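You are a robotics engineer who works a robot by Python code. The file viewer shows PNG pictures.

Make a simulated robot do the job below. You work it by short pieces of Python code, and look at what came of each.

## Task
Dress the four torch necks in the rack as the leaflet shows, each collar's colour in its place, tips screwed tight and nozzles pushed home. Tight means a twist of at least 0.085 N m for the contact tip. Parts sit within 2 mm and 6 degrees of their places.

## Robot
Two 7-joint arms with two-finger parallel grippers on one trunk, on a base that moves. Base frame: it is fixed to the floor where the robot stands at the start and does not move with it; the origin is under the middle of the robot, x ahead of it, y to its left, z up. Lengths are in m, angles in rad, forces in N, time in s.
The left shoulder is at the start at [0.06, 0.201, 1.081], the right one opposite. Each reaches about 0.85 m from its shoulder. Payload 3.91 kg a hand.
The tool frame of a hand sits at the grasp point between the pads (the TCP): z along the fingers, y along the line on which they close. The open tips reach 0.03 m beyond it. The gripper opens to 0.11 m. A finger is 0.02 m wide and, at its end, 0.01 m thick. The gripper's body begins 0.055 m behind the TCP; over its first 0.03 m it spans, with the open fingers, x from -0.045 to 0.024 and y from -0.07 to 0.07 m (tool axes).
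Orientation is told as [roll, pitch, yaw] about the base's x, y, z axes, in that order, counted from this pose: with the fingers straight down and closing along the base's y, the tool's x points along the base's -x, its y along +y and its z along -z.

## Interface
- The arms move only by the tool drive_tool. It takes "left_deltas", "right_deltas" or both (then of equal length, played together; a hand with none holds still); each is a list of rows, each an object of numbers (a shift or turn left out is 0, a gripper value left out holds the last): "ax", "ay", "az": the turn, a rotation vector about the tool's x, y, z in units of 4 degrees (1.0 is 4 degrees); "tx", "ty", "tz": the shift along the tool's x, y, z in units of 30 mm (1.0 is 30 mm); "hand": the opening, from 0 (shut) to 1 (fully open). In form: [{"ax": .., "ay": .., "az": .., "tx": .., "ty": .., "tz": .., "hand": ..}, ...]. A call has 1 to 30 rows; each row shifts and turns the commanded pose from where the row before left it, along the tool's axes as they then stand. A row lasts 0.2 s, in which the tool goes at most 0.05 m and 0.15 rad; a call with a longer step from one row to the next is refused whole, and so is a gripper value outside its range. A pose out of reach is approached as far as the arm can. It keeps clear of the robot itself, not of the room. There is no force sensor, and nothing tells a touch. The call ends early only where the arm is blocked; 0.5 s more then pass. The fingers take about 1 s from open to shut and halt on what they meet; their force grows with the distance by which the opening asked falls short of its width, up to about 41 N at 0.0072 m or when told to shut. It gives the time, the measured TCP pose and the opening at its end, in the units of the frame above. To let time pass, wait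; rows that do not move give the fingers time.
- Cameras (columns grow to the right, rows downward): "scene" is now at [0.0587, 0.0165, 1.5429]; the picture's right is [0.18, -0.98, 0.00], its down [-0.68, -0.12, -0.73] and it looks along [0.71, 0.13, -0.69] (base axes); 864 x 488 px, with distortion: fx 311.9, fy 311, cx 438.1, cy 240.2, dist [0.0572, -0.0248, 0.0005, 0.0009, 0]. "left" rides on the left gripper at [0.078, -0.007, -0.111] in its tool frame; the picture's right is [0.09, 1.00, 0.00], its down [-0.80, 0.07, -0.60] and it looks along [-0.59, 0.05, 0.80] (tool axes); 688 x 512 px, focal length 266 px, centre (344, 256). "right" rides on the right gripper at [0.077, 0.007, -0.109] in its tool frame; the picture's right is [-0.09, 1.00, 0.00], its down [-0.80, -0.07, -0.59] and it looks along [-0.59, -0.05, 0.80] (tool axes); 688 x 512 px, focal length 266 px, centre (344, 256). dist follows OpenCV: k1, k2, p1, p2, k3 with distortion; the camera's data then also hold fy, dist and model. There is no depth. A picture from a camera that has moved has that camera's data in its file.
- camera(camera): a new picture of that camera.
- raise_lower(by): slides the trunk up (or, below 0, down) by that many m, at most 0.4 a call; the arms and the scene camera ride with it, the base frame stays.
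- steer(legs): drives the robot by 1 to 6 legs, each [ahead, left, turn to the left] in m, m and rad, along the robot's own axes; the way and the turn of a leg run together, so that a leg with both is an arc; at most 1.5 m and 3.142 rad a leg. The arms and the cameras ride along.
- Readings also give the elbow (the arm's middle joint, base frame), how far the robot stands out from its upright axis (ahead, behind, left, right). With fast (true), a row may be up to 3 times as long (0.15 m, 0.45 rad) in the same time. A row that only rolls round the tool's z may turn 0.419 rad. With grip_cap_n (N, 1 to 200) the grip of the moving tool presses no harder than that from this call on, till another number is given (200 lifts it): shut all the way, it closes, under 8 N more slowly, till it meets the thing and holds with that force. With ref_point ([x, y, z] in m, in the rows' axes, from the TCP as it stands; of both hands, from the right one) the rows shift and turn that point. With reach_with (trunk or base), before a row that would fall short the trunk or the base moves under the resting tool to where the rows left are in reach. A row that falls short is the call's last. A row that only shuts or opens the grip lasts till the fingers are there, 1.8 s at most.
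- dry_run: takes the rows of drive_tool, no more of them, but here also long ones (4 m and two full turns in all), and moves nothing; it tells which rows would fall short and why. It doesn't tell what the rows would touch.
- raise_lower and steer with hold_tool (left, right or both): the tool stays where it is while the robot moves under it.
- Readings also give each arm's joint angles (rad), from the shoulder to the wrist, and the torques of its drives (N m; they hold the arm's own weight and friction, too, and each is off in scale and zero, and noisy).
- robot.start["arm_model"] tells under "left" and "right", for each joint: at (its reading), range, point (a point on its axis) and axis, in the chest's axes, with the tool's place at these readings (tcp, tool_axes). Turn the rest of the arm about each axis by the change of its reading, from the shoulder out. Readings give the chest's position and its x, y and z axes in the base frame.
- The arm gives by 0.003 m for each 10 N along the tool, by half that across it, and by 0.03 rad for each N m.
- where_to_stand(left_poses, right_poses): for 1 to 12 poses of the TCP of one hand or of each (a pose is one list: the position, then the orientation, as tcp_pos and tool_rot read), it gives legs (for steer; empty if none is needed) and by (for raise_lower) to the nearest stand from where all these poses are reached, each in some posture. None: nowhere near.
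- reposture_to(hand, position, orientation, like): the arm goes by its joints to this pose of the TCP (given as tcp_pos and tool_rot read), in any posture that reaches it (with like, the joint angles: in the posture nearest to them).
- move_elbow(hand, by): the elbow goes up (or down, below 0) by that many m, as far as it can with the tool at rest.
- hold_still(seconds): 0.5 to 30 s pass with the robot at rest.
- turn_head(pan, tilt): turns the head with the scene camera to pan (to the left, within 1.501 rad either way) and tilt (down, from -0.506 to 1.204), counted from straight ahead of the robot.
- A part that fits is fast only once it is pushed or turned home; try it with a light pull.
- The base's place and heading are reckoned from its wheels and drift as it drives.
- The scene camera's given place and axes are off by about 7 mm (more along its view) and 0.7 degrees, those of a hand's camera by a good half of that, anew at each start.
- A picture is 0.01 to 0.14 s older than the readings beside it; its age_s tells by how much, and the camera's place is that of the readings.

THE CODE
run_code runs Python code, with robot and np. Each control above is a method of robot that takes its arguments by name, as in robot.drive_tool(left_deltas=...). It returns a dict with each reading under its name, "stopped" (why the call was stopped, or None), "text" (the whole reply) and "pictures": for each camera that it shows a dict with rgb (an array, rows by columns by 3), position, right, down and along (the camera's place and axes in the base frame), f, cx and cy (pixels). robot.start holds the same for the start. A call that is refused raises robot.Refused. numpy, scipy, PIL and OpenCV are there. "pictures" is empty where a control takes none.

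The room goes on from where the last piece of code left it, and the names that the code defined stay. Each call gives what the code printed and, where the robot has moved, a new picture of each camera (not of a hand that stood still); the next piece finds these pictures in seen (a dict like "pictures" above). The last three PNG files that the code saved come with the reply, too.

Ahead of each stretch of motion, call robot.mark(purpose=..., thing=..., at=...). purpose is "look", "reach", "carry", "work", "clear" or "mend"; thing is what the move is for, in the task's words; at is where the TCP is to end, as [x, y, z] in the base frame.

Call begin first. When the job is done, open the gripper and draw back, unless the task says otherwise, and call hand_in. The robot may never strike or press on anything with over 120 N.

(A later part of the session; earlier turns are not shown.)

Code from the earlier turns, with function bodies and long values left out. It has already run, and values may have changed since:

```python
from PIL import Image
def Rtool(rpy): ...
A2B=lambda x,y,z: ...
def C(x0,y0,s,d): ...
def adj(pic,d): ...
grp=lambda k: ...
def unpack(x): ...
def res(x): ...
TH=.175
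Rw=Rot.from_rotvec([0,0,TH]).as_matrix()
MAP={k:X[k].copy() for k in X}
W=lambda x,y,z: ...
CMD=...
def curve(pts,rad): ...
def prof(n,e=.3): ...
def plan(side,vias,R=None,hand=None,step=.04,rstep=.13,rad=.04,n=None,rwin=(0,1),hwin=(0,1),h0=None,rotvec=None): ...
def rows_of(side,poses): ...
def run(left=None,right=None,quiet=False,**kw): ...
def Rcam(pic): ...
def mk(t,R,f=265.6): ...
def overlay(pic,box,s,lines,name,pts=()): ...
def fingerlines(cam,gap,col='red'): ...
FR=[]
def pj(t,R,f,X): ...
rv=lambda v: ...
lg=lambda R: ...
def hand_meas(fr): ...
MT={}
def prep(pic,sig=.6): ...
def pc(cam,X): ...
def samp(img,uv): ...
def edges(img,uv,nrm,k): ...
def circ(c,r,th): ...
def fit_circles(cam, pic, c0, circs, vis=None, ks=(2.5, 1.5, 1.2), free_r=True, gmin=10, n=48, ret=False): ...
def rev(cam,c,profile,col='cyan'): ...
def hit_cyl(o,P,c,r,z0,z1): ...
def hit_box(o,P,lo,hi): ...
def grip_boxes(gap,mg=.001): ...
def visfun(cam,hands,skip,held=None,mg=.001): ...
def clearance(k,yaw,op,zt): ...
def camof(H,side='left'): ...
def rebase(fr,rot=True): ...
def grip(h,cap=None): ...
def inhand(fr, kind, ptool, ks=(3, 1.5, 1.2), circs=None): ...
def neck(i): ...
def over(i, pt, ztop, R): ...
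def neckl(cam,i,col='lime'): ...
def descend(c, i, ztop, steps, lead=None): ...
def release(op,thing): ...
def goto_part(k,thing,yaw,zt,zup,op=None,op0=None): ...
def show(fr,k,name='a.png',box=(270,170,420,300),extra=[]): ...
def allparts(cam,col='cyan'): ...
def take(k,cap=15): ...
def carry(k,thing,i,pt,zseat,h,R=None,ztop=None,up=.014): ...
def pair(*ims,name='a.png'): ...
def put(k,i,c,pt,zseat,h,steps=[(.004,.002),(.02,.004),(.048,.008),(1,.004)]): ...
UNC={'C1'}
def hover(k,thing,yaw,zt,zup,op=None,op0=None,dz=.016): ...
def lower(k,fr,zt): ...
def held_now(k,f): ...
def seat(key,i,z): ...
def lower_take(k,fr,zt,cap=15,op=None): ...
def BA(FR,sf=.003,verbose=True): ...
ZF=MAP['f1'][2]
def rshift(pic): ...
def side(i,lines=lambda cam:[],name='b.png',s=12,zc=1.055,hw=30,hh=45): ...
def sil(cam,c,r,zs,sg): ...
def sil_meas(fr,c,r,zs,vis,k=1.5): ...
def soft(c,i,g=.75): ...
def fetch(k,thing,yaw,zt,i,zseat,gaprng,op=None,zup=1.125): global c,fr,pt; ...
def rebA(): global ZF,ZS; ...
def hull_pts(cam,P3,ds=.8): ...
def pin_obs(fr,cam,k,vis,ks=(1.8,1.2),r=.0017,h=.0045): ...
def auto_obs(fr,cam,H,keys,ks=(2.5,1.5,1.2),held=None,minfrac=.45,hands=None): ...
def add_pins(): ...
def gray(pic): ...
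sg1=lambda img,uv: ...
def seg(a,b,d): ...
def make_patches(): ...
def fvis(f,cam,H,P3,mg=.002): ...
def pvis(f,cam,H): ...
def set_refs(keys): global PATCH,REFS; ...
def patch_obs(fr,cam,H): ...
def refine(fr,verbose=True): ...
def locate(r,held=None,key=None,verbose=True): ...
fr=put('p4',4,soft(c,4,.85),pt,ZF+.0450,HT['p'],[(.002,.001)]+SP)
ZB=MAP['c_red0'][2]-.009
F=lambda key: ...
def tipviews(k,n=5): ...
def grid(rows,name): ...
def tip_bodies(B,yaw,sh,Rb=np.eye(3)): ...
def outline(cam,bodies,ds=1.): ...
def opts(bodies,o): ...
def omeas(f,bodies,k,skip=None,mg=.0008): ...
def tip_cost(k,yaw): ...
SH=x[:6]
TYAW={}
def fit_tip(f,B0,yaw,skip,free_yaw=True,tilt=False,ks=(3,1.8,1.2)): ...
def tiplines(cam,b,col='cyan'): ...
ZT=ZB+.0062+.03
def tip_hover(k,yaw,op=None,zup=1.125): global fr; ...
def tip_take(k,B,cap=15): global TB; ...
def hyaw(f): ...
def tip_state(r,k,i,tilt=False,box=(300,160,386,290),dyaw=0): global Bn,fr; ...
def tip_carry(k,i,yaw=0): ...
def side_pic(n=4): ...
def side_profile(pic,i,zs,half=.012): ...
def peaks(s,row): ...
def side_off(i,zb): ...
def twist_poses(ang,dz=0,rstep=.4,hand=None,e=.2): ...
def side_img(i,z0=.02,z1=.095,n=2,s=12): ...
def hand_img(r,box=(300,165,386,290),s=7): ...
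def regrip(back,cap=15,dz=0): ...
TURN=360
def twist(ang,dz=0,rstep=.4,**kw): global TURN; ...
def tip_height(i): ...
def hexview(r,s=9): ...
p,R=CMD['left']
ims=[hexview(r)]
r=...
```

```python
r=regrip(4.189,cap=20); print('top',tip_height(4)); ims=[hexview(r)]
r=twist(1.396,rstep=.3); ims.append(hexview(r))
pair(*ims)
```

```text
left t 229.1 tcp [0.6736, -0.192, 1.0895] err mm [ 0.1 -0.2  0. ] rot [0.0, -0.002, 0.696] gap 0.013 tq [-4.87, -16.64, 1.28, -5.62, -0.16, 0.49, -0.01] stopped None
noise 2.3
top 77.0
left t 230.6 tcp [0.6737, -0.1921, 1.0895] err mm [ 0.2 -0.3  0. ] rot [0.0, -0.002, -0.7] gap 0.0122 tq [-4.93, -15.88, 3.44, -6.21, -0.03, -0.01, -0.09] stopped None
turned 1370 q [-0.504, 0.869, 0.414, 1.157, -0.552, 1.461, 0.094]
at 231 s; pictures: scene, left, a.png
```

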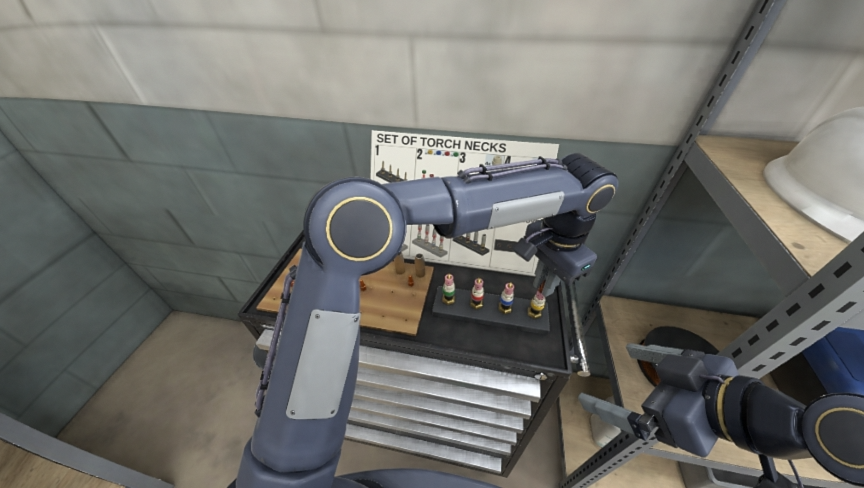

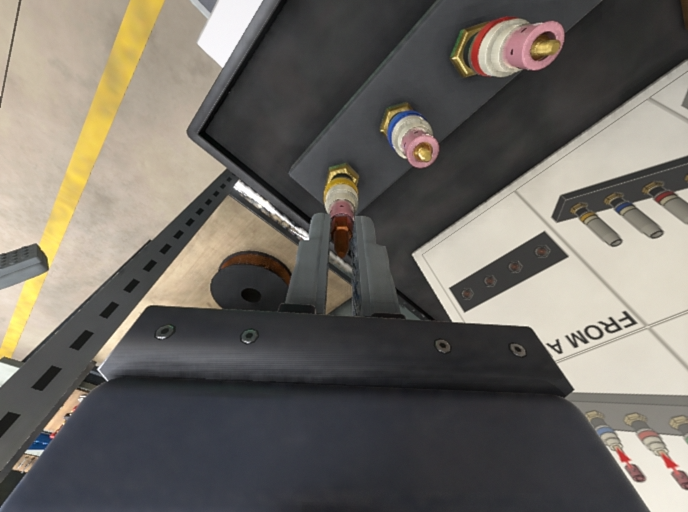

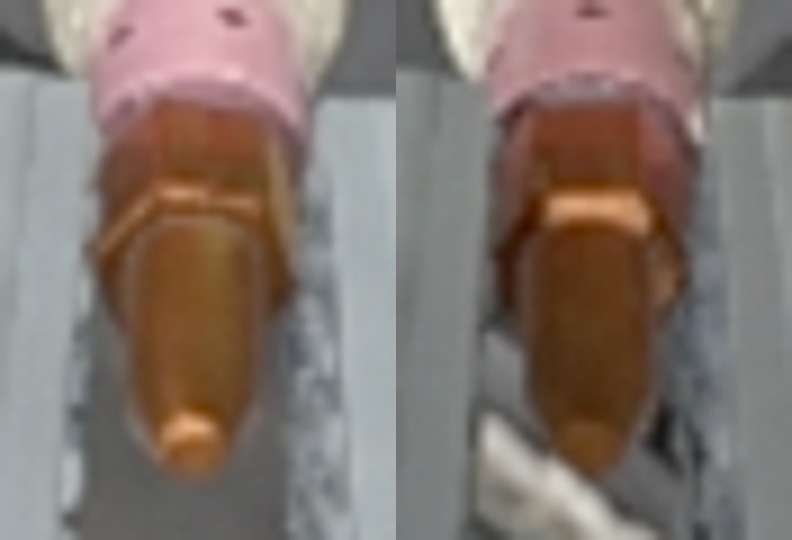

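```python
ims=[hexview(r)]
for n in range(2):
    r=twist(.698,rstep=.25); ims.append(hexview(r))
    if abs(r['left_joint torques'][6]+.02)>.13: break
pair(*ims)
```

```text
left t 231.6 tcp [0.6737, -0.1922, 1.0894] err mm [ 0.2 -0.4 -0.1] rot [-0.001, 0.002, -1.397] gap 0.0122 tq [-6.24, -16.46, 3.73, -5.81, 0.01, -0.01, -0.08] stopped None
turned 1410 q [-0.447, 0.895, 0.536, 1.155, -0.637, 1.497, -0.559]
left t 232.5 tcp [0.6735, -0.1919, 1.0893] err mm [ 0.  -0.1 -0.2] rot [0.006, 0.002, -2.095] gap 0.0123 tq [-4.36, -17.5, 3.8, -4.66, -0.35, 0.27, -0.11] stopped None
turned 1450 q [-0.379, 0.925, 0.675, 1.168, -0.738, 1.525, -1.201]
at 233 s; pictures: scene, left, a.png
```

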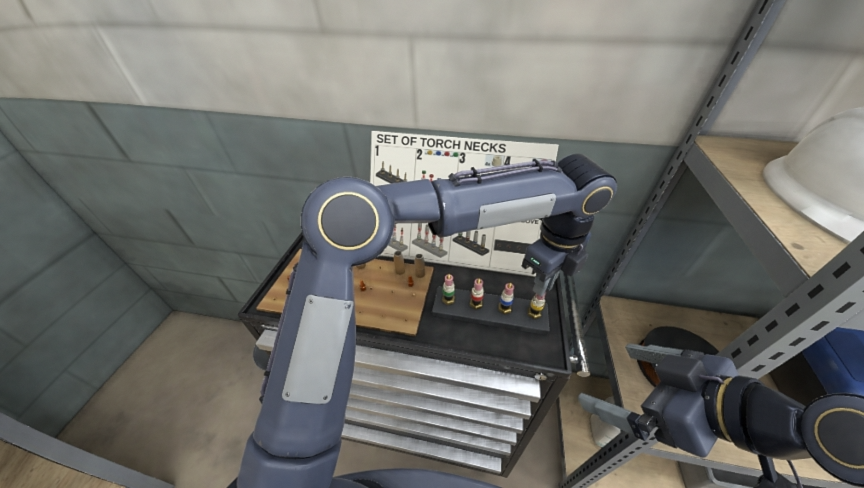

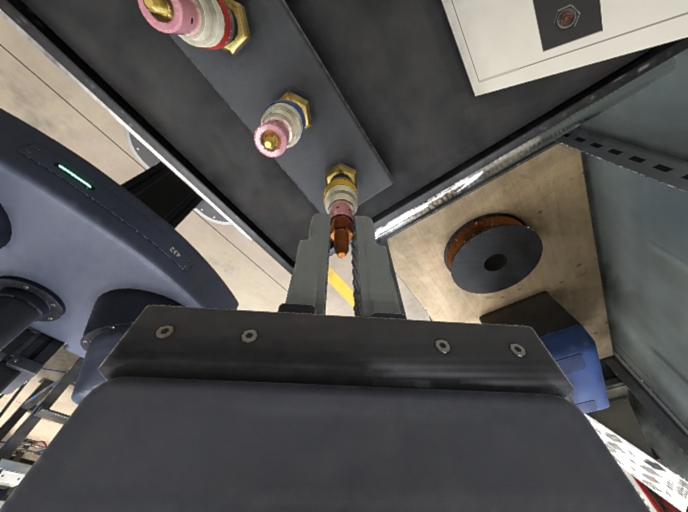

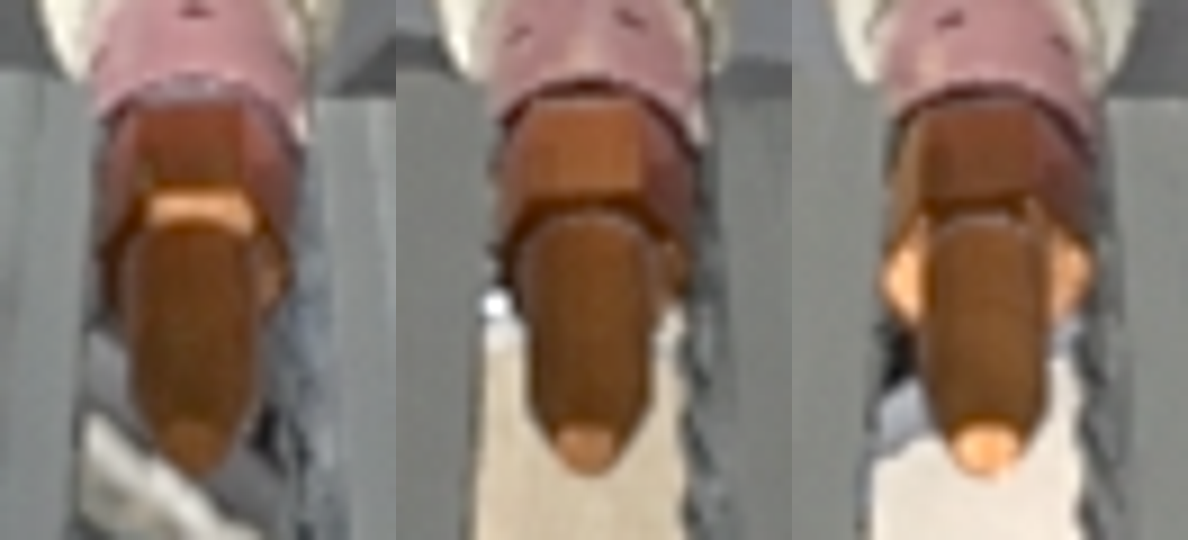

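```python
ims=[hexview(r)]
for n in range(2):
    r=twist(.698,rstep=.25); ims.append(hexview(r))
    if abs(r['left_joint torques'][6]+.02)>.15: break
pair(*ims)
```

```text
left t 233.5 tcp [0.6739, -0.192, 1.0894] err mm [ 0.4 -0.2 -0.1] rot [-0.005, 0.006, -2.793] gap 0.013 tq [-5.92, -16.81, 4.47, -4.18, 0.07, 0.07, -0.15] stopped None
turned 1490 q [-0.328, 0.969, 0.806, 1.159, -0.838, 1.583, -1.852]
left t 234.6 tcp [0.6734, -0.192, 1.0898] err mm [-0.1 -0.2  0.3] rot [-0.004, -0.001, 2.791] gap 0.0124 tq [-5.21, -16.49, 4.6, -4.86, -0.54, -0.03, -0.14] stopped None
turned 1530 q [-0.29, 1.004, 0.901, 1.157, -0.906, 1.621, -2.522]
at 235 s; pictures: scene, left, a.png
```

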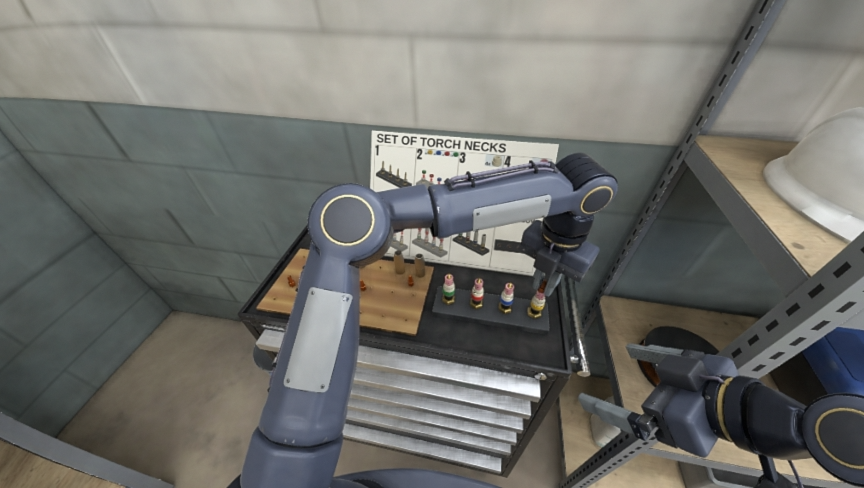

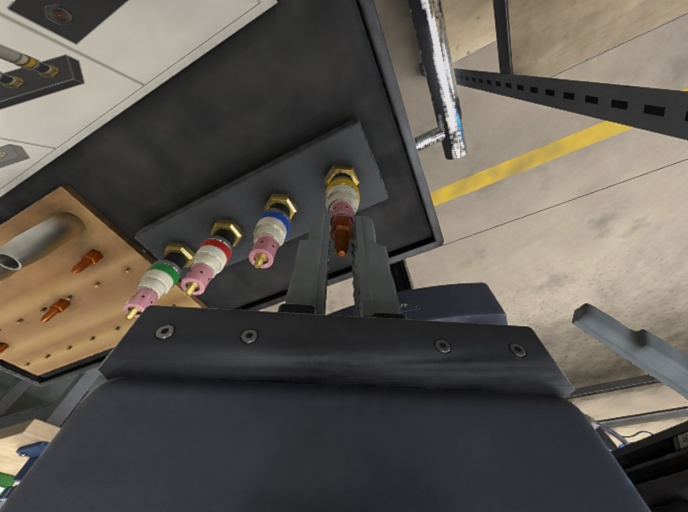

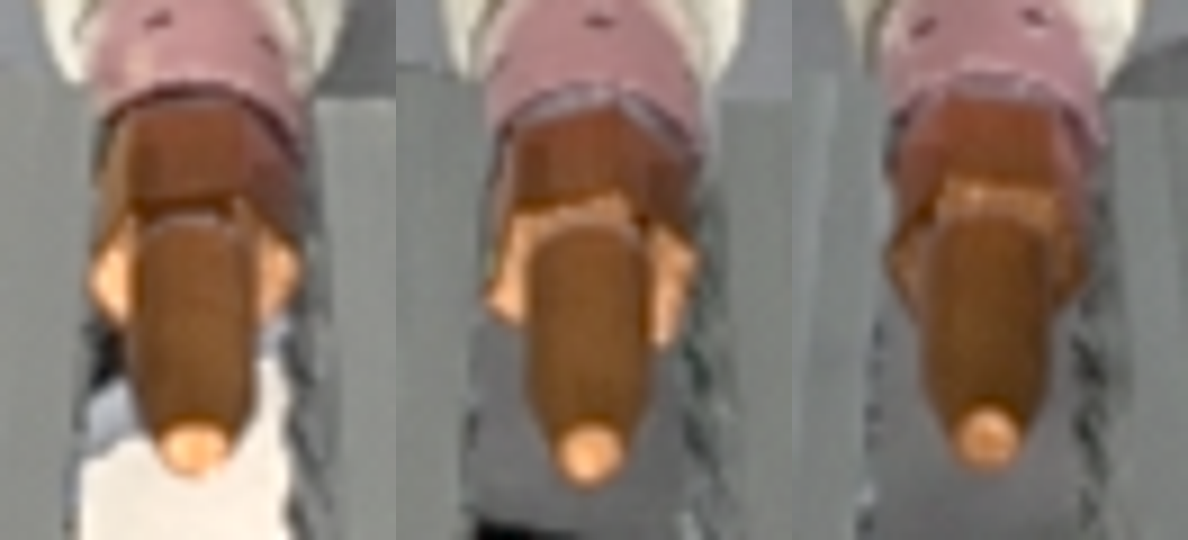

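```python
ims=[hexview(r)]
p,R=CMD['left']; ps=[(p,R,0)]+twist_poses(.40,rstep=.15); print(robot.dry_run(left_deltas=rows_of('left',ps))['text'])
r=run(left=ps,grip_cap_n=30); ims.append(hexview(r)); print(r['left_joint angles'])
pair(*ims); print(rshift(robot.camera(camera='right')['pictures']['right']))
```

```text
every row is in reach
left t 235.7 tcp [0.6736, -0.192, 1.0898] err mm [ 0.1 -0.2  0.3] rot [0.0, 0.002, 2.392] gap 0.0128 tq [-5.71, -16.78, 5.53, -3.61, -0.03, -0.21, -0.13] stopped None
[-0.265, 1.031, 0.972, 1.155, -0.956, 1.653, -2.897]
[ 0.5493 -0.0811]
at 236 s; pictures: scene, left, a.png
```

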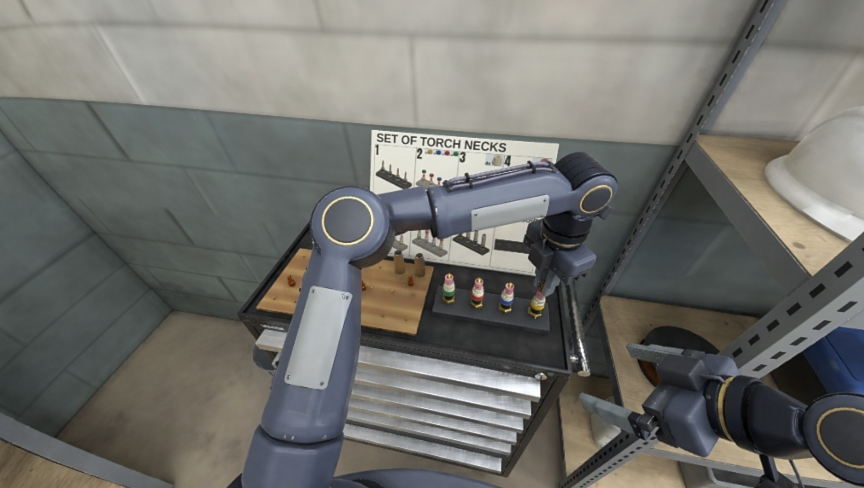

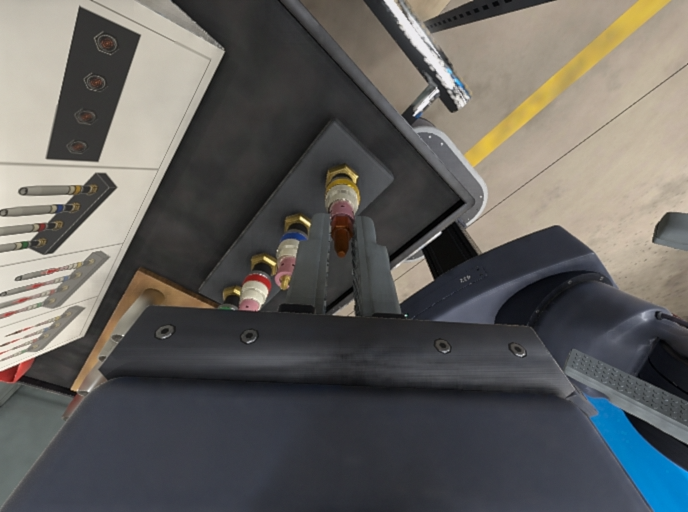

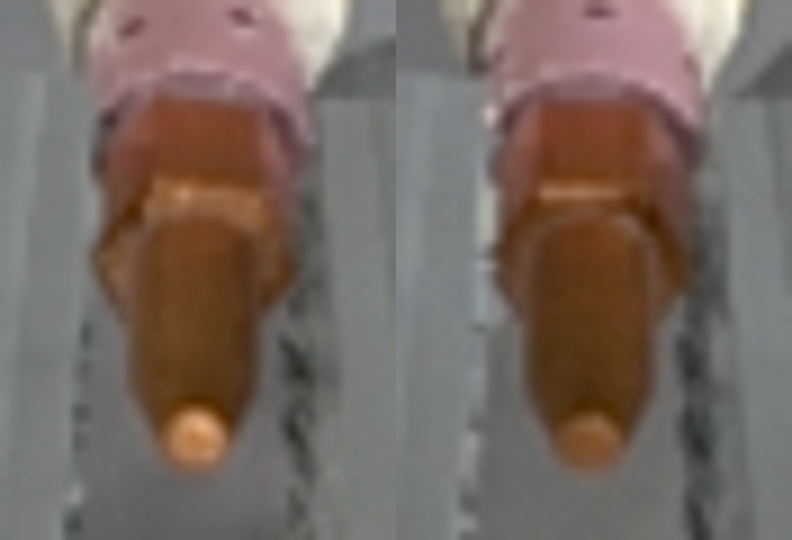

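```python
def travel(vias,ang,rad,hand=None,zrot=1.075,step=.04):
    # translation eased along the rounded path; a turn about the tool's z spread evenly until the hand drops below zrot at the end
    p,Rc=CMD['left']; out,s=curve([p]+list(vias),rad)
    for n in range(6,31):
        f=prof(n); P=np.array([[np.interp(t*s[-1],s,out[:,i]) for i in range(3)] for t in f])
        m=max(j for j in range(n) if P[j,2]>=zrot)+1; fr_=np.r_[prof(m,.08),np.ones(n-m)]
        if np.diff(np.r_[0,f]).max()*s[-1]<=step and np.diff(np.r_[0,fr_]).max()*abs(ang)<=.147: break
    else: raise Exception('too long')
    return [(P[j],Rc@rv([0,0,ang*fr_[j]]),hand if j>n*.3 else None) for j in range(n)]
YAW=-4.065   # unwound heading of the hand against the cabinet's
def tip_hover(k,yaw,zup=1.135,hand=None):
    global fr,YAW
    g=MAP[k]; p=CMD['left'][0]; robot.mark(purpose='reach',thing='contact tip',at=[float(g[0]),float(g[1]),float(ZT)])
    r=run(left=travel([[p[0],p[1],zup],[g[0],g[1],zup-.01],[g[0],g[1],ZT+.029]],YAW-yaw,[.012,.05],hand)); YAW=yaw
    fr=locate(r); FR.append(fr)
    B,y,_,q,uv,b=fit_tip(fr,np.r_[MAP[k][:2],ZB],TH+yaw,k); print('tip off map mm',((B-MAP[k])@Rw*1e3)[:2],'flats',y-TH-yaw,q,'in tool',(B-fr['H'][0])@fr['H'][1])
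    overlay(fr['pic'],(280,150,410,280),7,fingerlines(mk(*MT['left']),fr['S']['left_finger_gap'])+tiplines(fr['C'],b),'a.png',[(uv,'yellow')])
    return B,y,q
print(lg(CMD['left'][1]@Rtool([0,0,TH+YAW]).T))
YAW=YAW+lg(CMD['left'][1]@Rtool([0,0,TH+YAW]).T)[2]
release(.19,'contact tip'); seat('T4',4,ZF+.045+SH[5]); UNC.discard('T4')
B,y,q=tip_hover('t3',TYAW['t3']-TH)
side_img(4,n=2).save('b.png'); print('top',tip_height(4))
```

```text
[-0. -0.  0.]
Traceback (most recent call last):
  File "code82", line 23, in <module>
    B,y,q=tip_hover('t3',TYAW['t3']-TH)
          ~~~~~~~~~^^^^^^^^^^^^^^^^^^^^
  File "code82", line 15, in tip_hover
    r=run(left=travel([[p[0],p[1],zup],[g[0],g[1],zup-.01],[g[0],g[1],ZT+.029]],YAW-yaw,[.012,.05],hand)); YAW=yaw
               ~~~~~~^^^^^^^^^^^^^^^^^^^^^^^^^^^^^^^^^^^^^^^^^^^^^^^^^^^^^^^^^^^^^^^^^^^^^^^^^^^^^^^^^^^
  File "code82", line 9, in travel
    else: raise Exception('too long')
          ^^^^^^^^^^^^^^^^^^^^^^^^^^^
Exception: too long
at 237 s; pictures: scene, left
```

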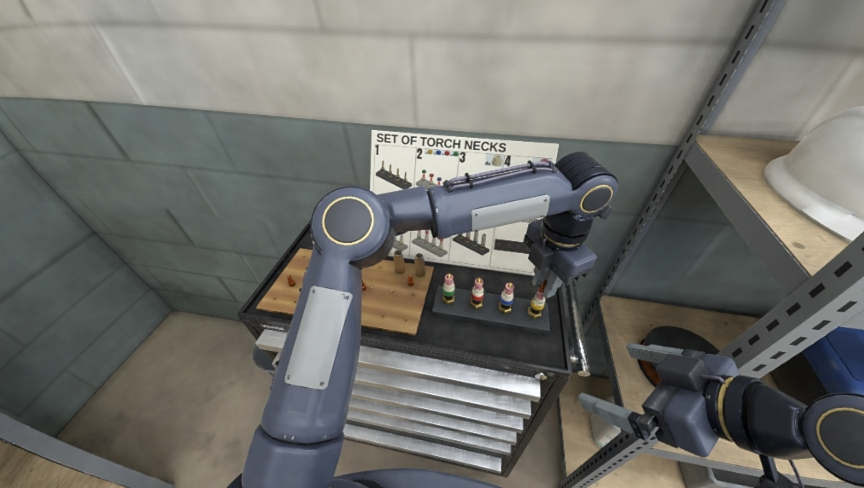

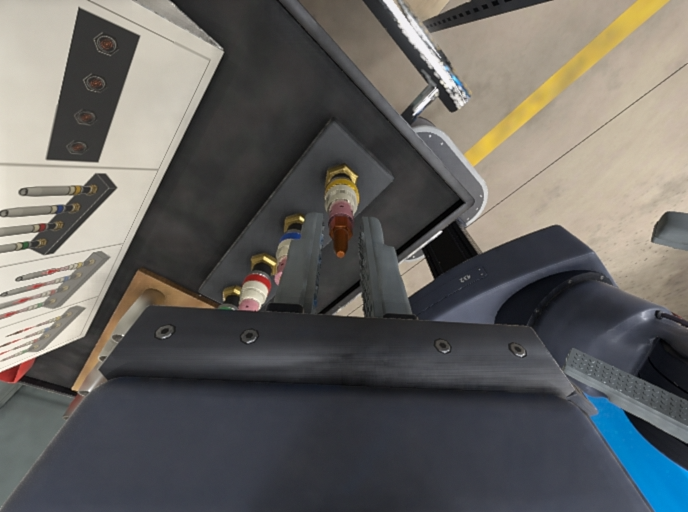

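```python
def travel(vias,ang,rad,hand=None,zrot=1.068,step=.04):
    p,Rc=CMD['left']; out,s=curve([p]+list(vias),rad)
    for n in range(6,31):
        f=prof(n,min(.3,3.5/n)); P=np.array([[np.interp(t*s[-1],s,out[:,i]) for i in range(3)] for t in f])
        m=max(j for j in range(n) if P[j,2]>=zrot)+1; fr_=np.r_[prof(m,min(.3,1.3/m)),np.ones(n-m)]
        if np.diff(np.r_[0,f]).max()*s[-1]<=step and np.diff(np.r_[0,fr_]).max()*abs(ang)<=.148: break
    else: raise Exception('too long')
    return [(P[j],Rc@rv([0,0,ang*fr_[j]]),hand if j>n*.3 else None) for j in range(n)]
B,y,q=tip_hover('t3',TYAW['t3']-TH)
side_img(4,n=2).save('b.png'); print('top',tip_height(4))
```

```text
left t 243.0 tcp [0.6569, 0.0868, 1.034] err mm [0.  2.5 1.3] rot [0.003, 0.003, -0.355] gap 0.0204 tq [-5.13, -14.07, 3.27, -5.11, 0.0, 0.01, -0.04] stopped None
l243 n 2 33 chi 0.59 sd [0.09 0.11 0.1 ] hand-cmd mm(W) [0.53 0.94 1.06] mrad [ 2.8  0.4 -1.6] out {}
tip off map mm [0.0942 0.141 ] flats -0.06719884497952422 (75, 0.13) in tool [-0.0001 -0.0011  0.0663]
noise 3.7
noise 3.2
top 76.9
at 243 s; pictures: scene, left, a.png, b.png
```

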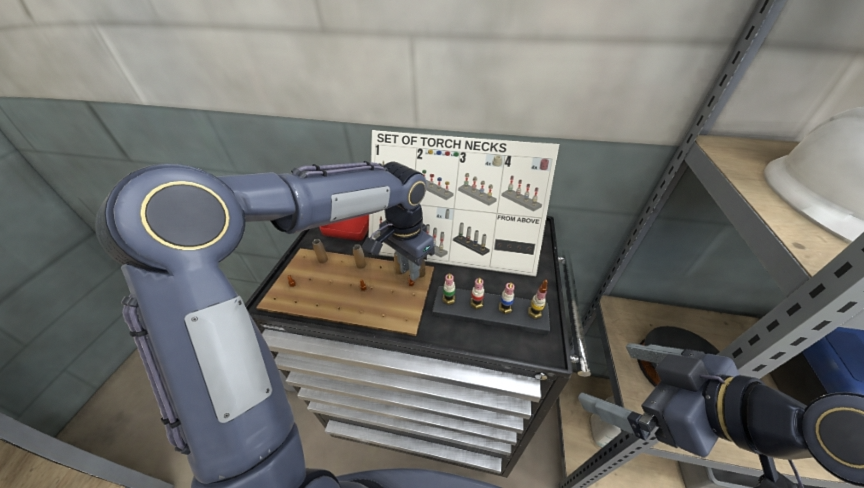

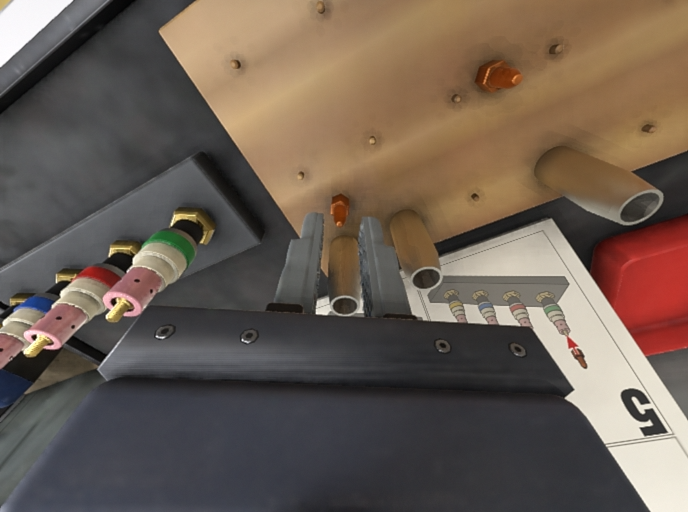

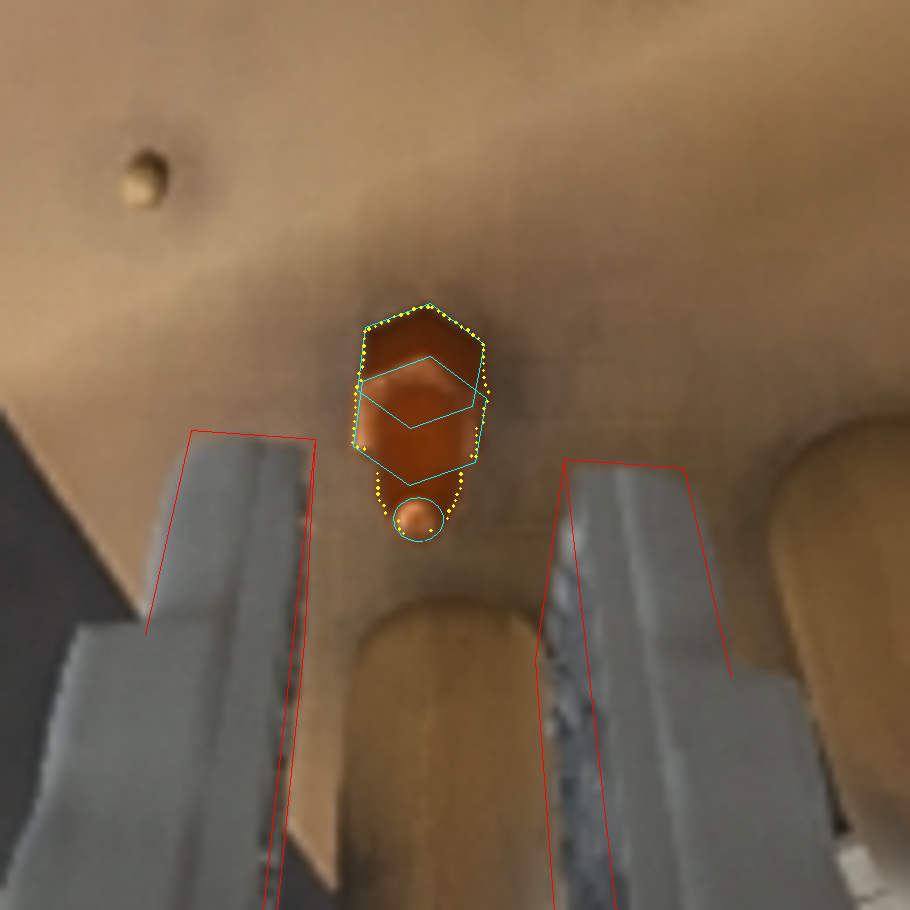

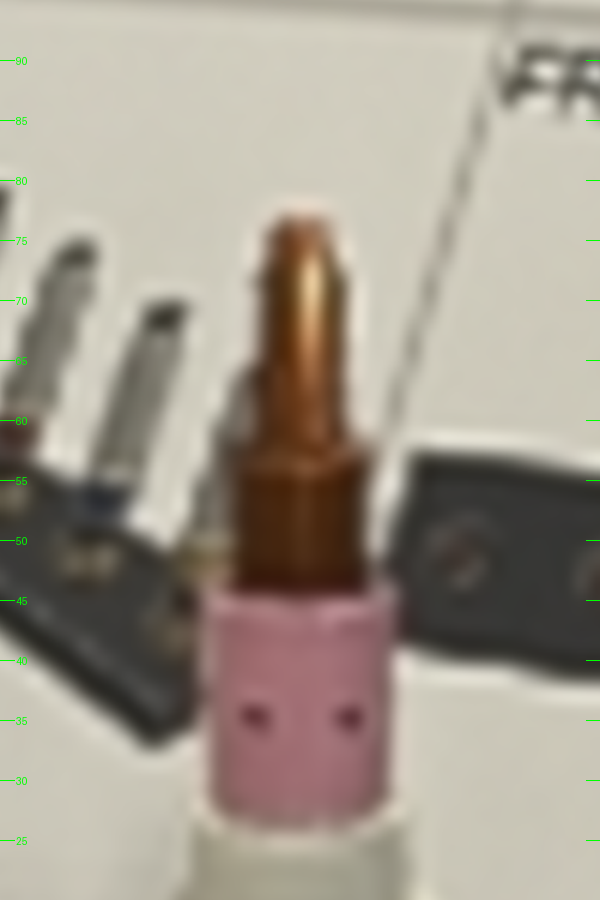

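```python
a=tip_take('t3',B); a.save('b.png')
assert .0115<FR[-1]['S']['left_finger_gap']<.0145
tip_carry('t3',3); YAW=0; side_off(3,Bn[2]-ZF)
```

```text
left t 245.7 tcp [0.6557, 0.0826, 1.0038] err mm [-0.9 -0.8  1.2] rot [0.01, 0.0, -0.354] gap 0.0127 tq [-5.7, -13.24, 3.01, -5.19, 0.02, -0.02, 0.0] stopped None
l246 n 0 33 chi 0.75 sd [0.09 0.1  0.14] hand-cmd mm(W) [-0.29  0.69  1.1 ] mrad [ 7.3 -3.7 -0.9] out {}
foot in tool [-0.0007  0.0005  0.0362] moved [0.1535 0.0723 0.    ] flats -0.0014889570824546117 (70, 0.14) tilt fit 0.00996704422321217
left t 248.4 tcp [0.6617, -0.1328, 1.1027] err mm [0.6 0.1 0.5] rot [0.002, -0.003, 0.171] gap 0.0127 tq [-4.64, -14.92, 2.77, -5.8, 0.03, -0.04, -0.07] stopped None
l248 n 2 50 chi 1.27 sd [0.18 0.13 0.12] hand-cmd mm(W) [-0.47  0.2   0.27] mrad [ 2.1 -0.1 -3. ] out {'P1': [-0.2, 0.4], 'P2': [-0.2, 0.4]}
foot off axis mm (W) [-0.6  -0.14] above flange 57.27 slip in tool [ 0.14 -0.41 -0.  ] flats -0.16 (67, 0.17)
noise 3.8
pink [(-9.5, 45), (-7.4, 68), (-5.4, 15), (-2.3, 8), (6.1, 17), (8.3, 84), (10.5, 34)]
stud [(-4.0, 49), (-2.2, 29), (1.9, 98), (4.0, 11), (8.0, 51)]
hex [(-9.5, 11), (-7.7, 16), (-5.6, 112), (-1.8, 25), (0.1, 25), (7.6, 70)]
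hand camera says 0.32 [-0.6943  0.7197  0.    ]
at 248 s; pictures: scene, left, b.png, a.png
```

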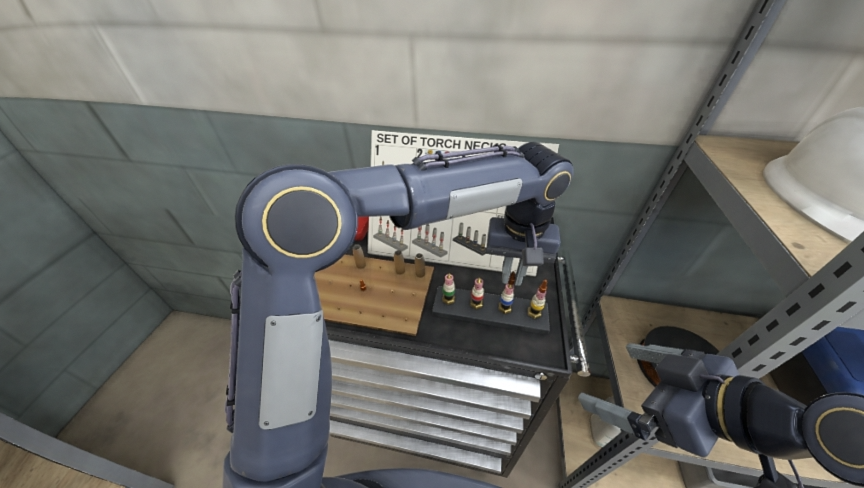

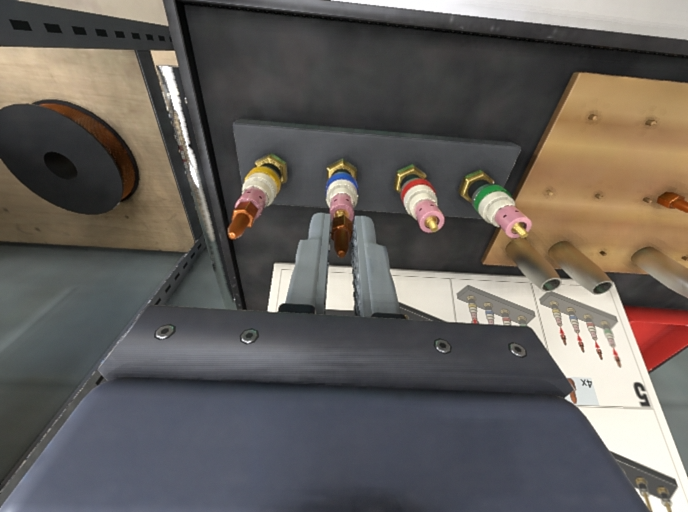

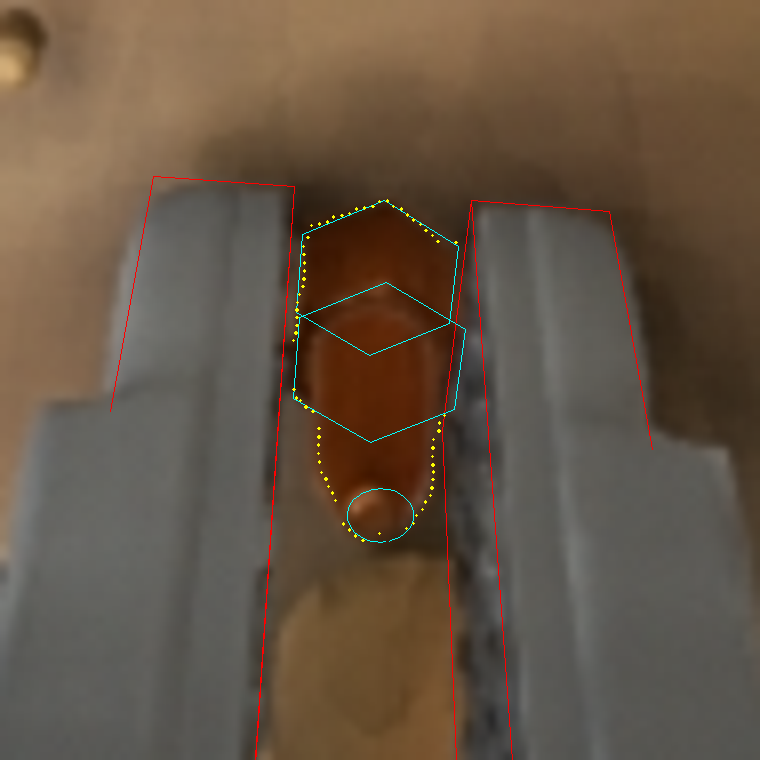

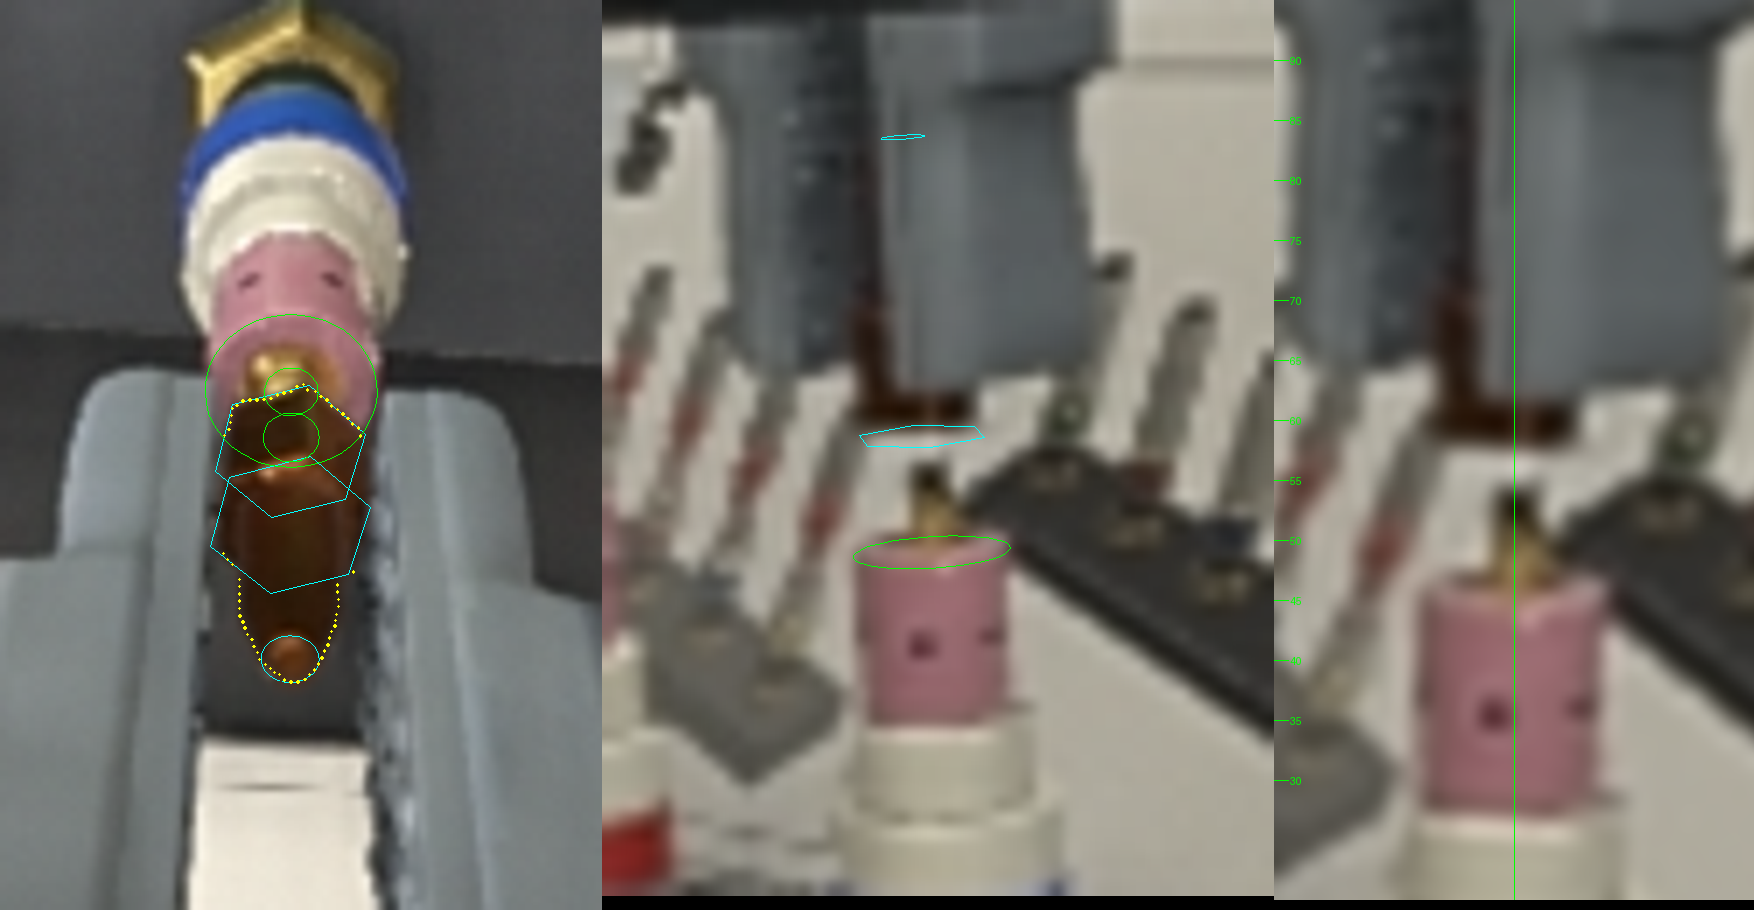

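```python
def tip_enter(k,i,dx,dy):
    p,R=CMD['left']; d=Rw@np.array([dx,dy,0])*1e-3; h=Bn[2]-ZF-.051
    r=run(left=[(p+d*a+[0,0,-h*z],R,None) for a,z in((.7,.1),(1,.3),(1,.55),(1,.8),(1,1),(1,1))])
    tip_state(r,k,i); side_off(i,Bn[2]-ZF)
tip_enter('t3',3,.8,-.2)
```

```text
left t 249.7 tcp [0.6617, -0.1335, 1.0965] err mm [-0.3 -0.5  0.6] rot [0.002, -0.003, 0.171] gap 0.0127 tq [-4.99, -14.39, 2.69, -5.37, 0.08, -0.08, -0.03] stopped None
l250 n 3 51 chi 1.13 sd [0.14 0.14 0.11] hand-cmd mm(W) [-0.67  0.16 -0.03] mrad [ 1.3 -0.2 -3.7] out {'P1': [-0.4, 0.6], 'P2': [-0.6, 0.3]}
foot off axis mm (W) [-0.04 -0.39] above flange 50.7 slip in tool [ 0.17 -0.4  -0.  ] flats -0.158 (61, 0.15)
noise 1.6
pink [(-9.5, 44), (-7.4, 66), (-5.5, 14), (-2.3, 10), (-0.1, 9), (6.0, 17), (8.2, 83), (10.5, 30)]
stud [(-2.6, 15), (-0.9, 22), (1.8, 85), (5.7, 24), (8.0, 48)]
hex [(-9.0, 33), (-6.5, 53), (-2.7, 12), (-0.2, 9), (5.7, 80), (7.8, 41), (10.6, 29)]
hand camera says -0.25 [-0.6943  0.7197  0.    ]
at 250 s; pictures: scene, left, a.png
```

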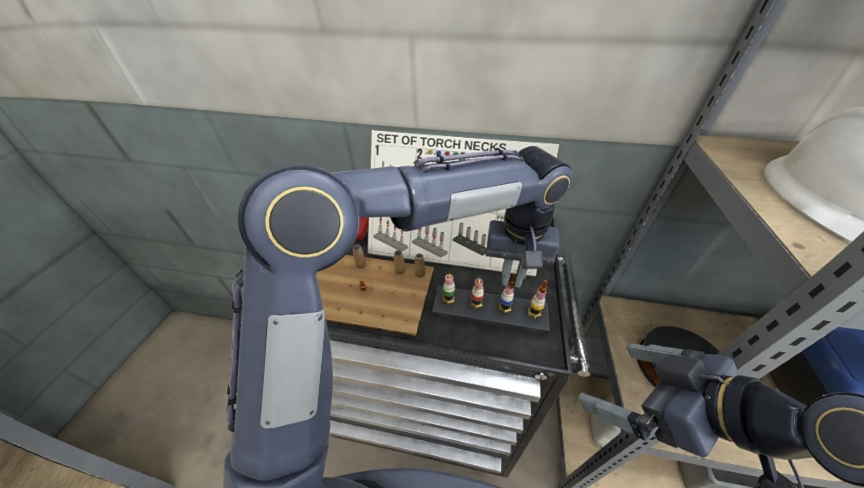

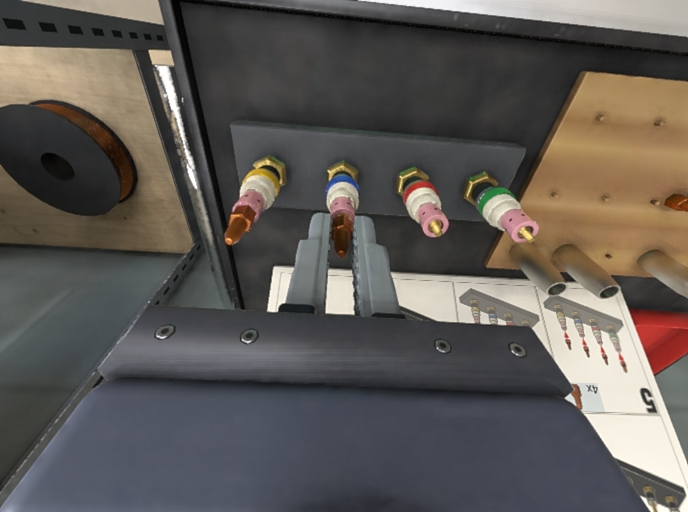

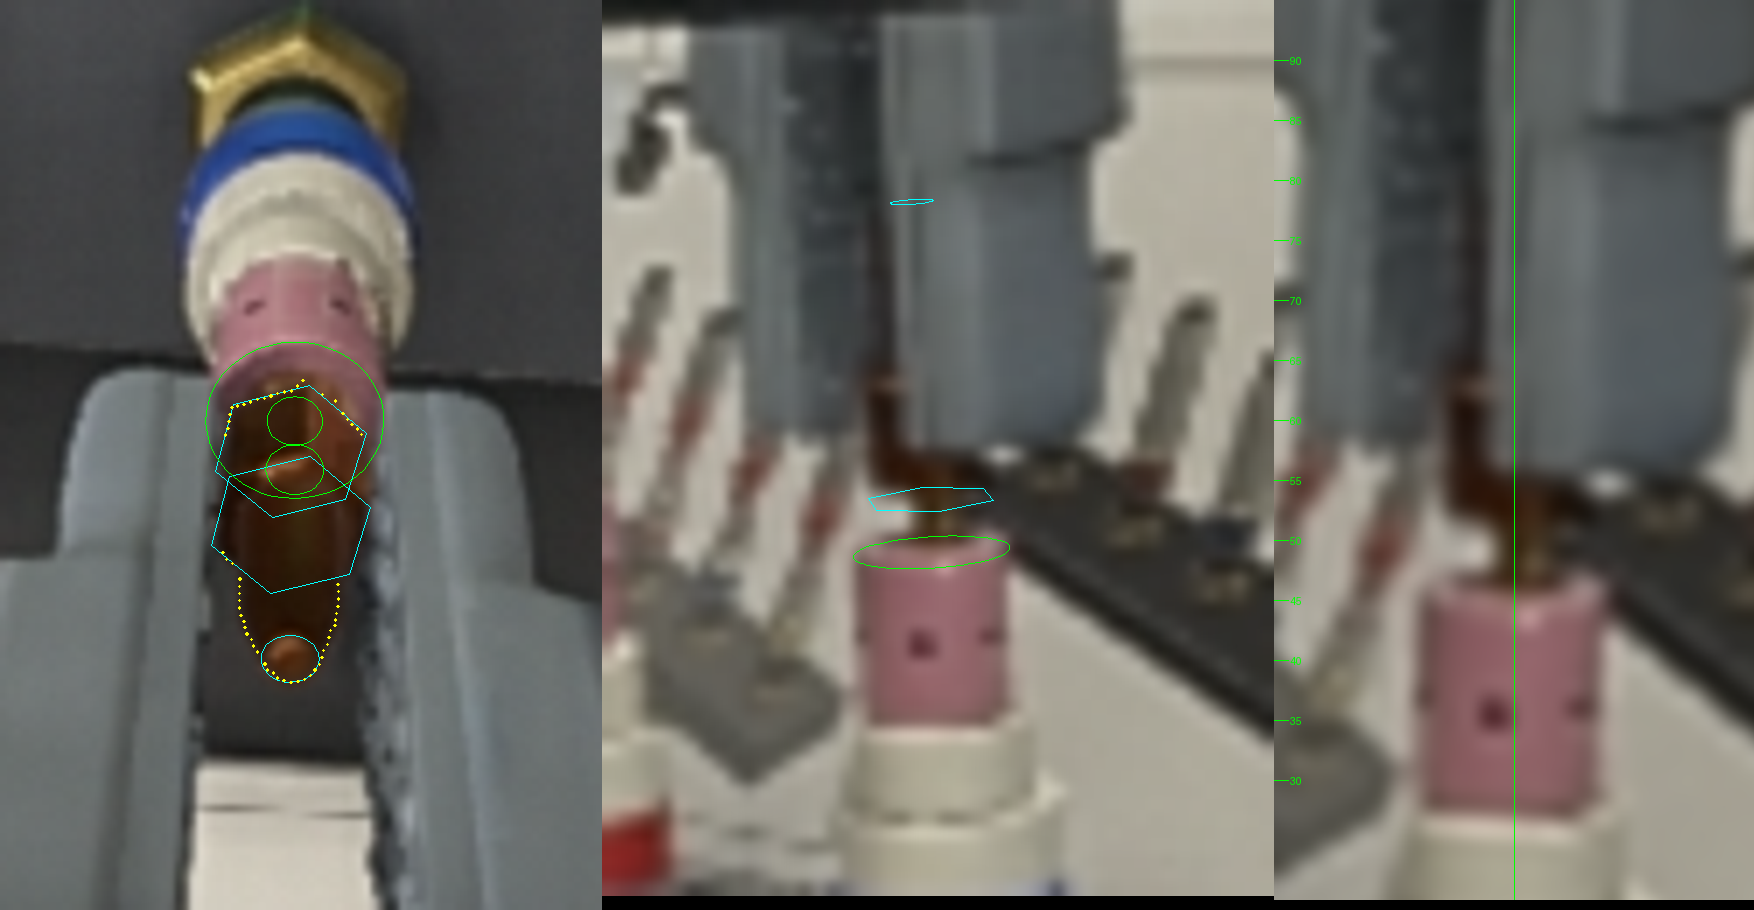

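```python
def screw_in(i,n_more=3,first=3.84,back=6.02):
    global TURN,YAW,r
    p,R=CMD['left']; h=Bn[2]-ZF-.0483+.002; e=(R@TB-R[:,2]*TB[2]); e=np.r_[(Bn-fr['H'][0])[:2],0]-np.r_[(fr['H'][1][:,2]*TB[2])[:2],0]; e=R[:,0]*(e@R[:,0])
    robot.mark(purpose='work',thing='contact tip',at=[float(p[0]),float(p[1]),float(p[2]-h-.002)])
    ps=[(p+e*.5*a+[0,0,-h*a],R,None) for a in(.35,.7,1,1)]; keep=CMD['left']; CMD['left']=[ps[-1][0],R]; ps+=twist_poses(first); CMD['left']=keep
    r=run(left=ps); TURN=np.degrees(first); YAW=-first; ims=[hexview(r)]
    for n in range(n_more):
        p,R=CMD['left']; ps=[(p,R,.18)]+twist_poses(-back); R2=ps[-1][1]; p2=p+[0,0,-.0006]+(e*.5 if n==0 else 0); ps+=[(p2,R2,None),(p2,R2,0)]
        if n==0:
            t=robot.dry_run(left_deltas=rows_of('left',ps))['text']
            if 'every row' not in t: print(t); return
        r=run(left=ps,grip_cap_n=30); print('q',r['left_joint angles'])
        r=twist(back); ims.append(hexview(r))
        if r['left_joint torques'][6]<-.12 or r['stopped']: break
    pair(*ims); side_img(i,n=1,s=9).save('b.png')
screw_in(3)
```

```text
left t 253.3 tcp [0.6629, -0.1316, 1.0941] err mm [0.7 1.3 2.6] rot [-0.008, 0.006, 2.617] gap 0.0127 tq [-6.69, -14.23, 5.21, -2.81, 0.6, 0.15, -0.04] stopped None
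left t 258.8 tcp [0.6625, -0.1327, 1.0906] err mm [ 0.   0.2 -0.3] rot [-0.005, 0.0, 2.357] gap 0.0127 tq [-4.82, -13.63, 1.49, -6.56, 0.24, -0.03, -0.06] stopped None
q [-0.73, 0.712, -0.148, 1.314, -0.199, 1.328, 2.855]
left t 262.9 tcp [0.6624, -0.1325, 1.0901] err mm [-0.1  0.4 -0.8] rot [-0.005, 0.006, 2.612] gap 0.0126 tq [-6.65, -16.16, 6.14, -3.05, 0.62, 0.04, -0.02] stopped None
turned 565 q [-0.094, 0.939, 1.037, 1.319, -0.955, 1.634, -2.7]
left t 268.4 tcp [0.6629, -0.1331, 1.0911] err mm [ 0.4 -0.2  0.8] rot [-0.004, 0.0, 2.354] gap 0.0127 tq [-5.56, -13.59, 1.42, -6.8, 0.12, 0.01, 0.0] stopped None
q [-0.716, 0.71, -0.127, 1.319, -0.211, 1.323, 2.862]
left t 272.8 tcp [0.6616, -0.1325, 1.0907] err mm [-0.9  0.4  0.4] rot [-0.007, 0.002, 2.62] gap 0.0126 tq [-6.3, -17.4, 6.02, -4.54, -0.09, -0.08, 0.01] stopped None
turned 910 q [-0.089, 0.948, 1.047, 1.319, -0.963, 1.639, -2.69]
left t 279.2 tcp [0.6626, -0.1321, 1.0914] err mm [0.1 0.8 1.7] rot [-0.002, -0.003, 2.35] gap 0.0122 tq [-4.78, -12.41, 1.18, -5.81, 0.18, -0.19, -0.04] stopped None
q [-0.717, 0.71, -0.129, 1.314, -0.211, 1.333, 2.857]
left t 283.2 tcp [0.6613, -0.1318, 1.0894] err mm [-1.2  1.1 -0.3] rot [-0.004, 0.002, 2.616] gap 0.0122 tq [-4.95, -14.33, 4.71, -3.57, -0.21, 0.1, -0.06] stopped None
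turned 1255 q [-0.087, 0.948, 1.051, 1.319, -0.965, 1.642, -2.693]
at 283 s; pictures: scene, left, a.png, b.png
```

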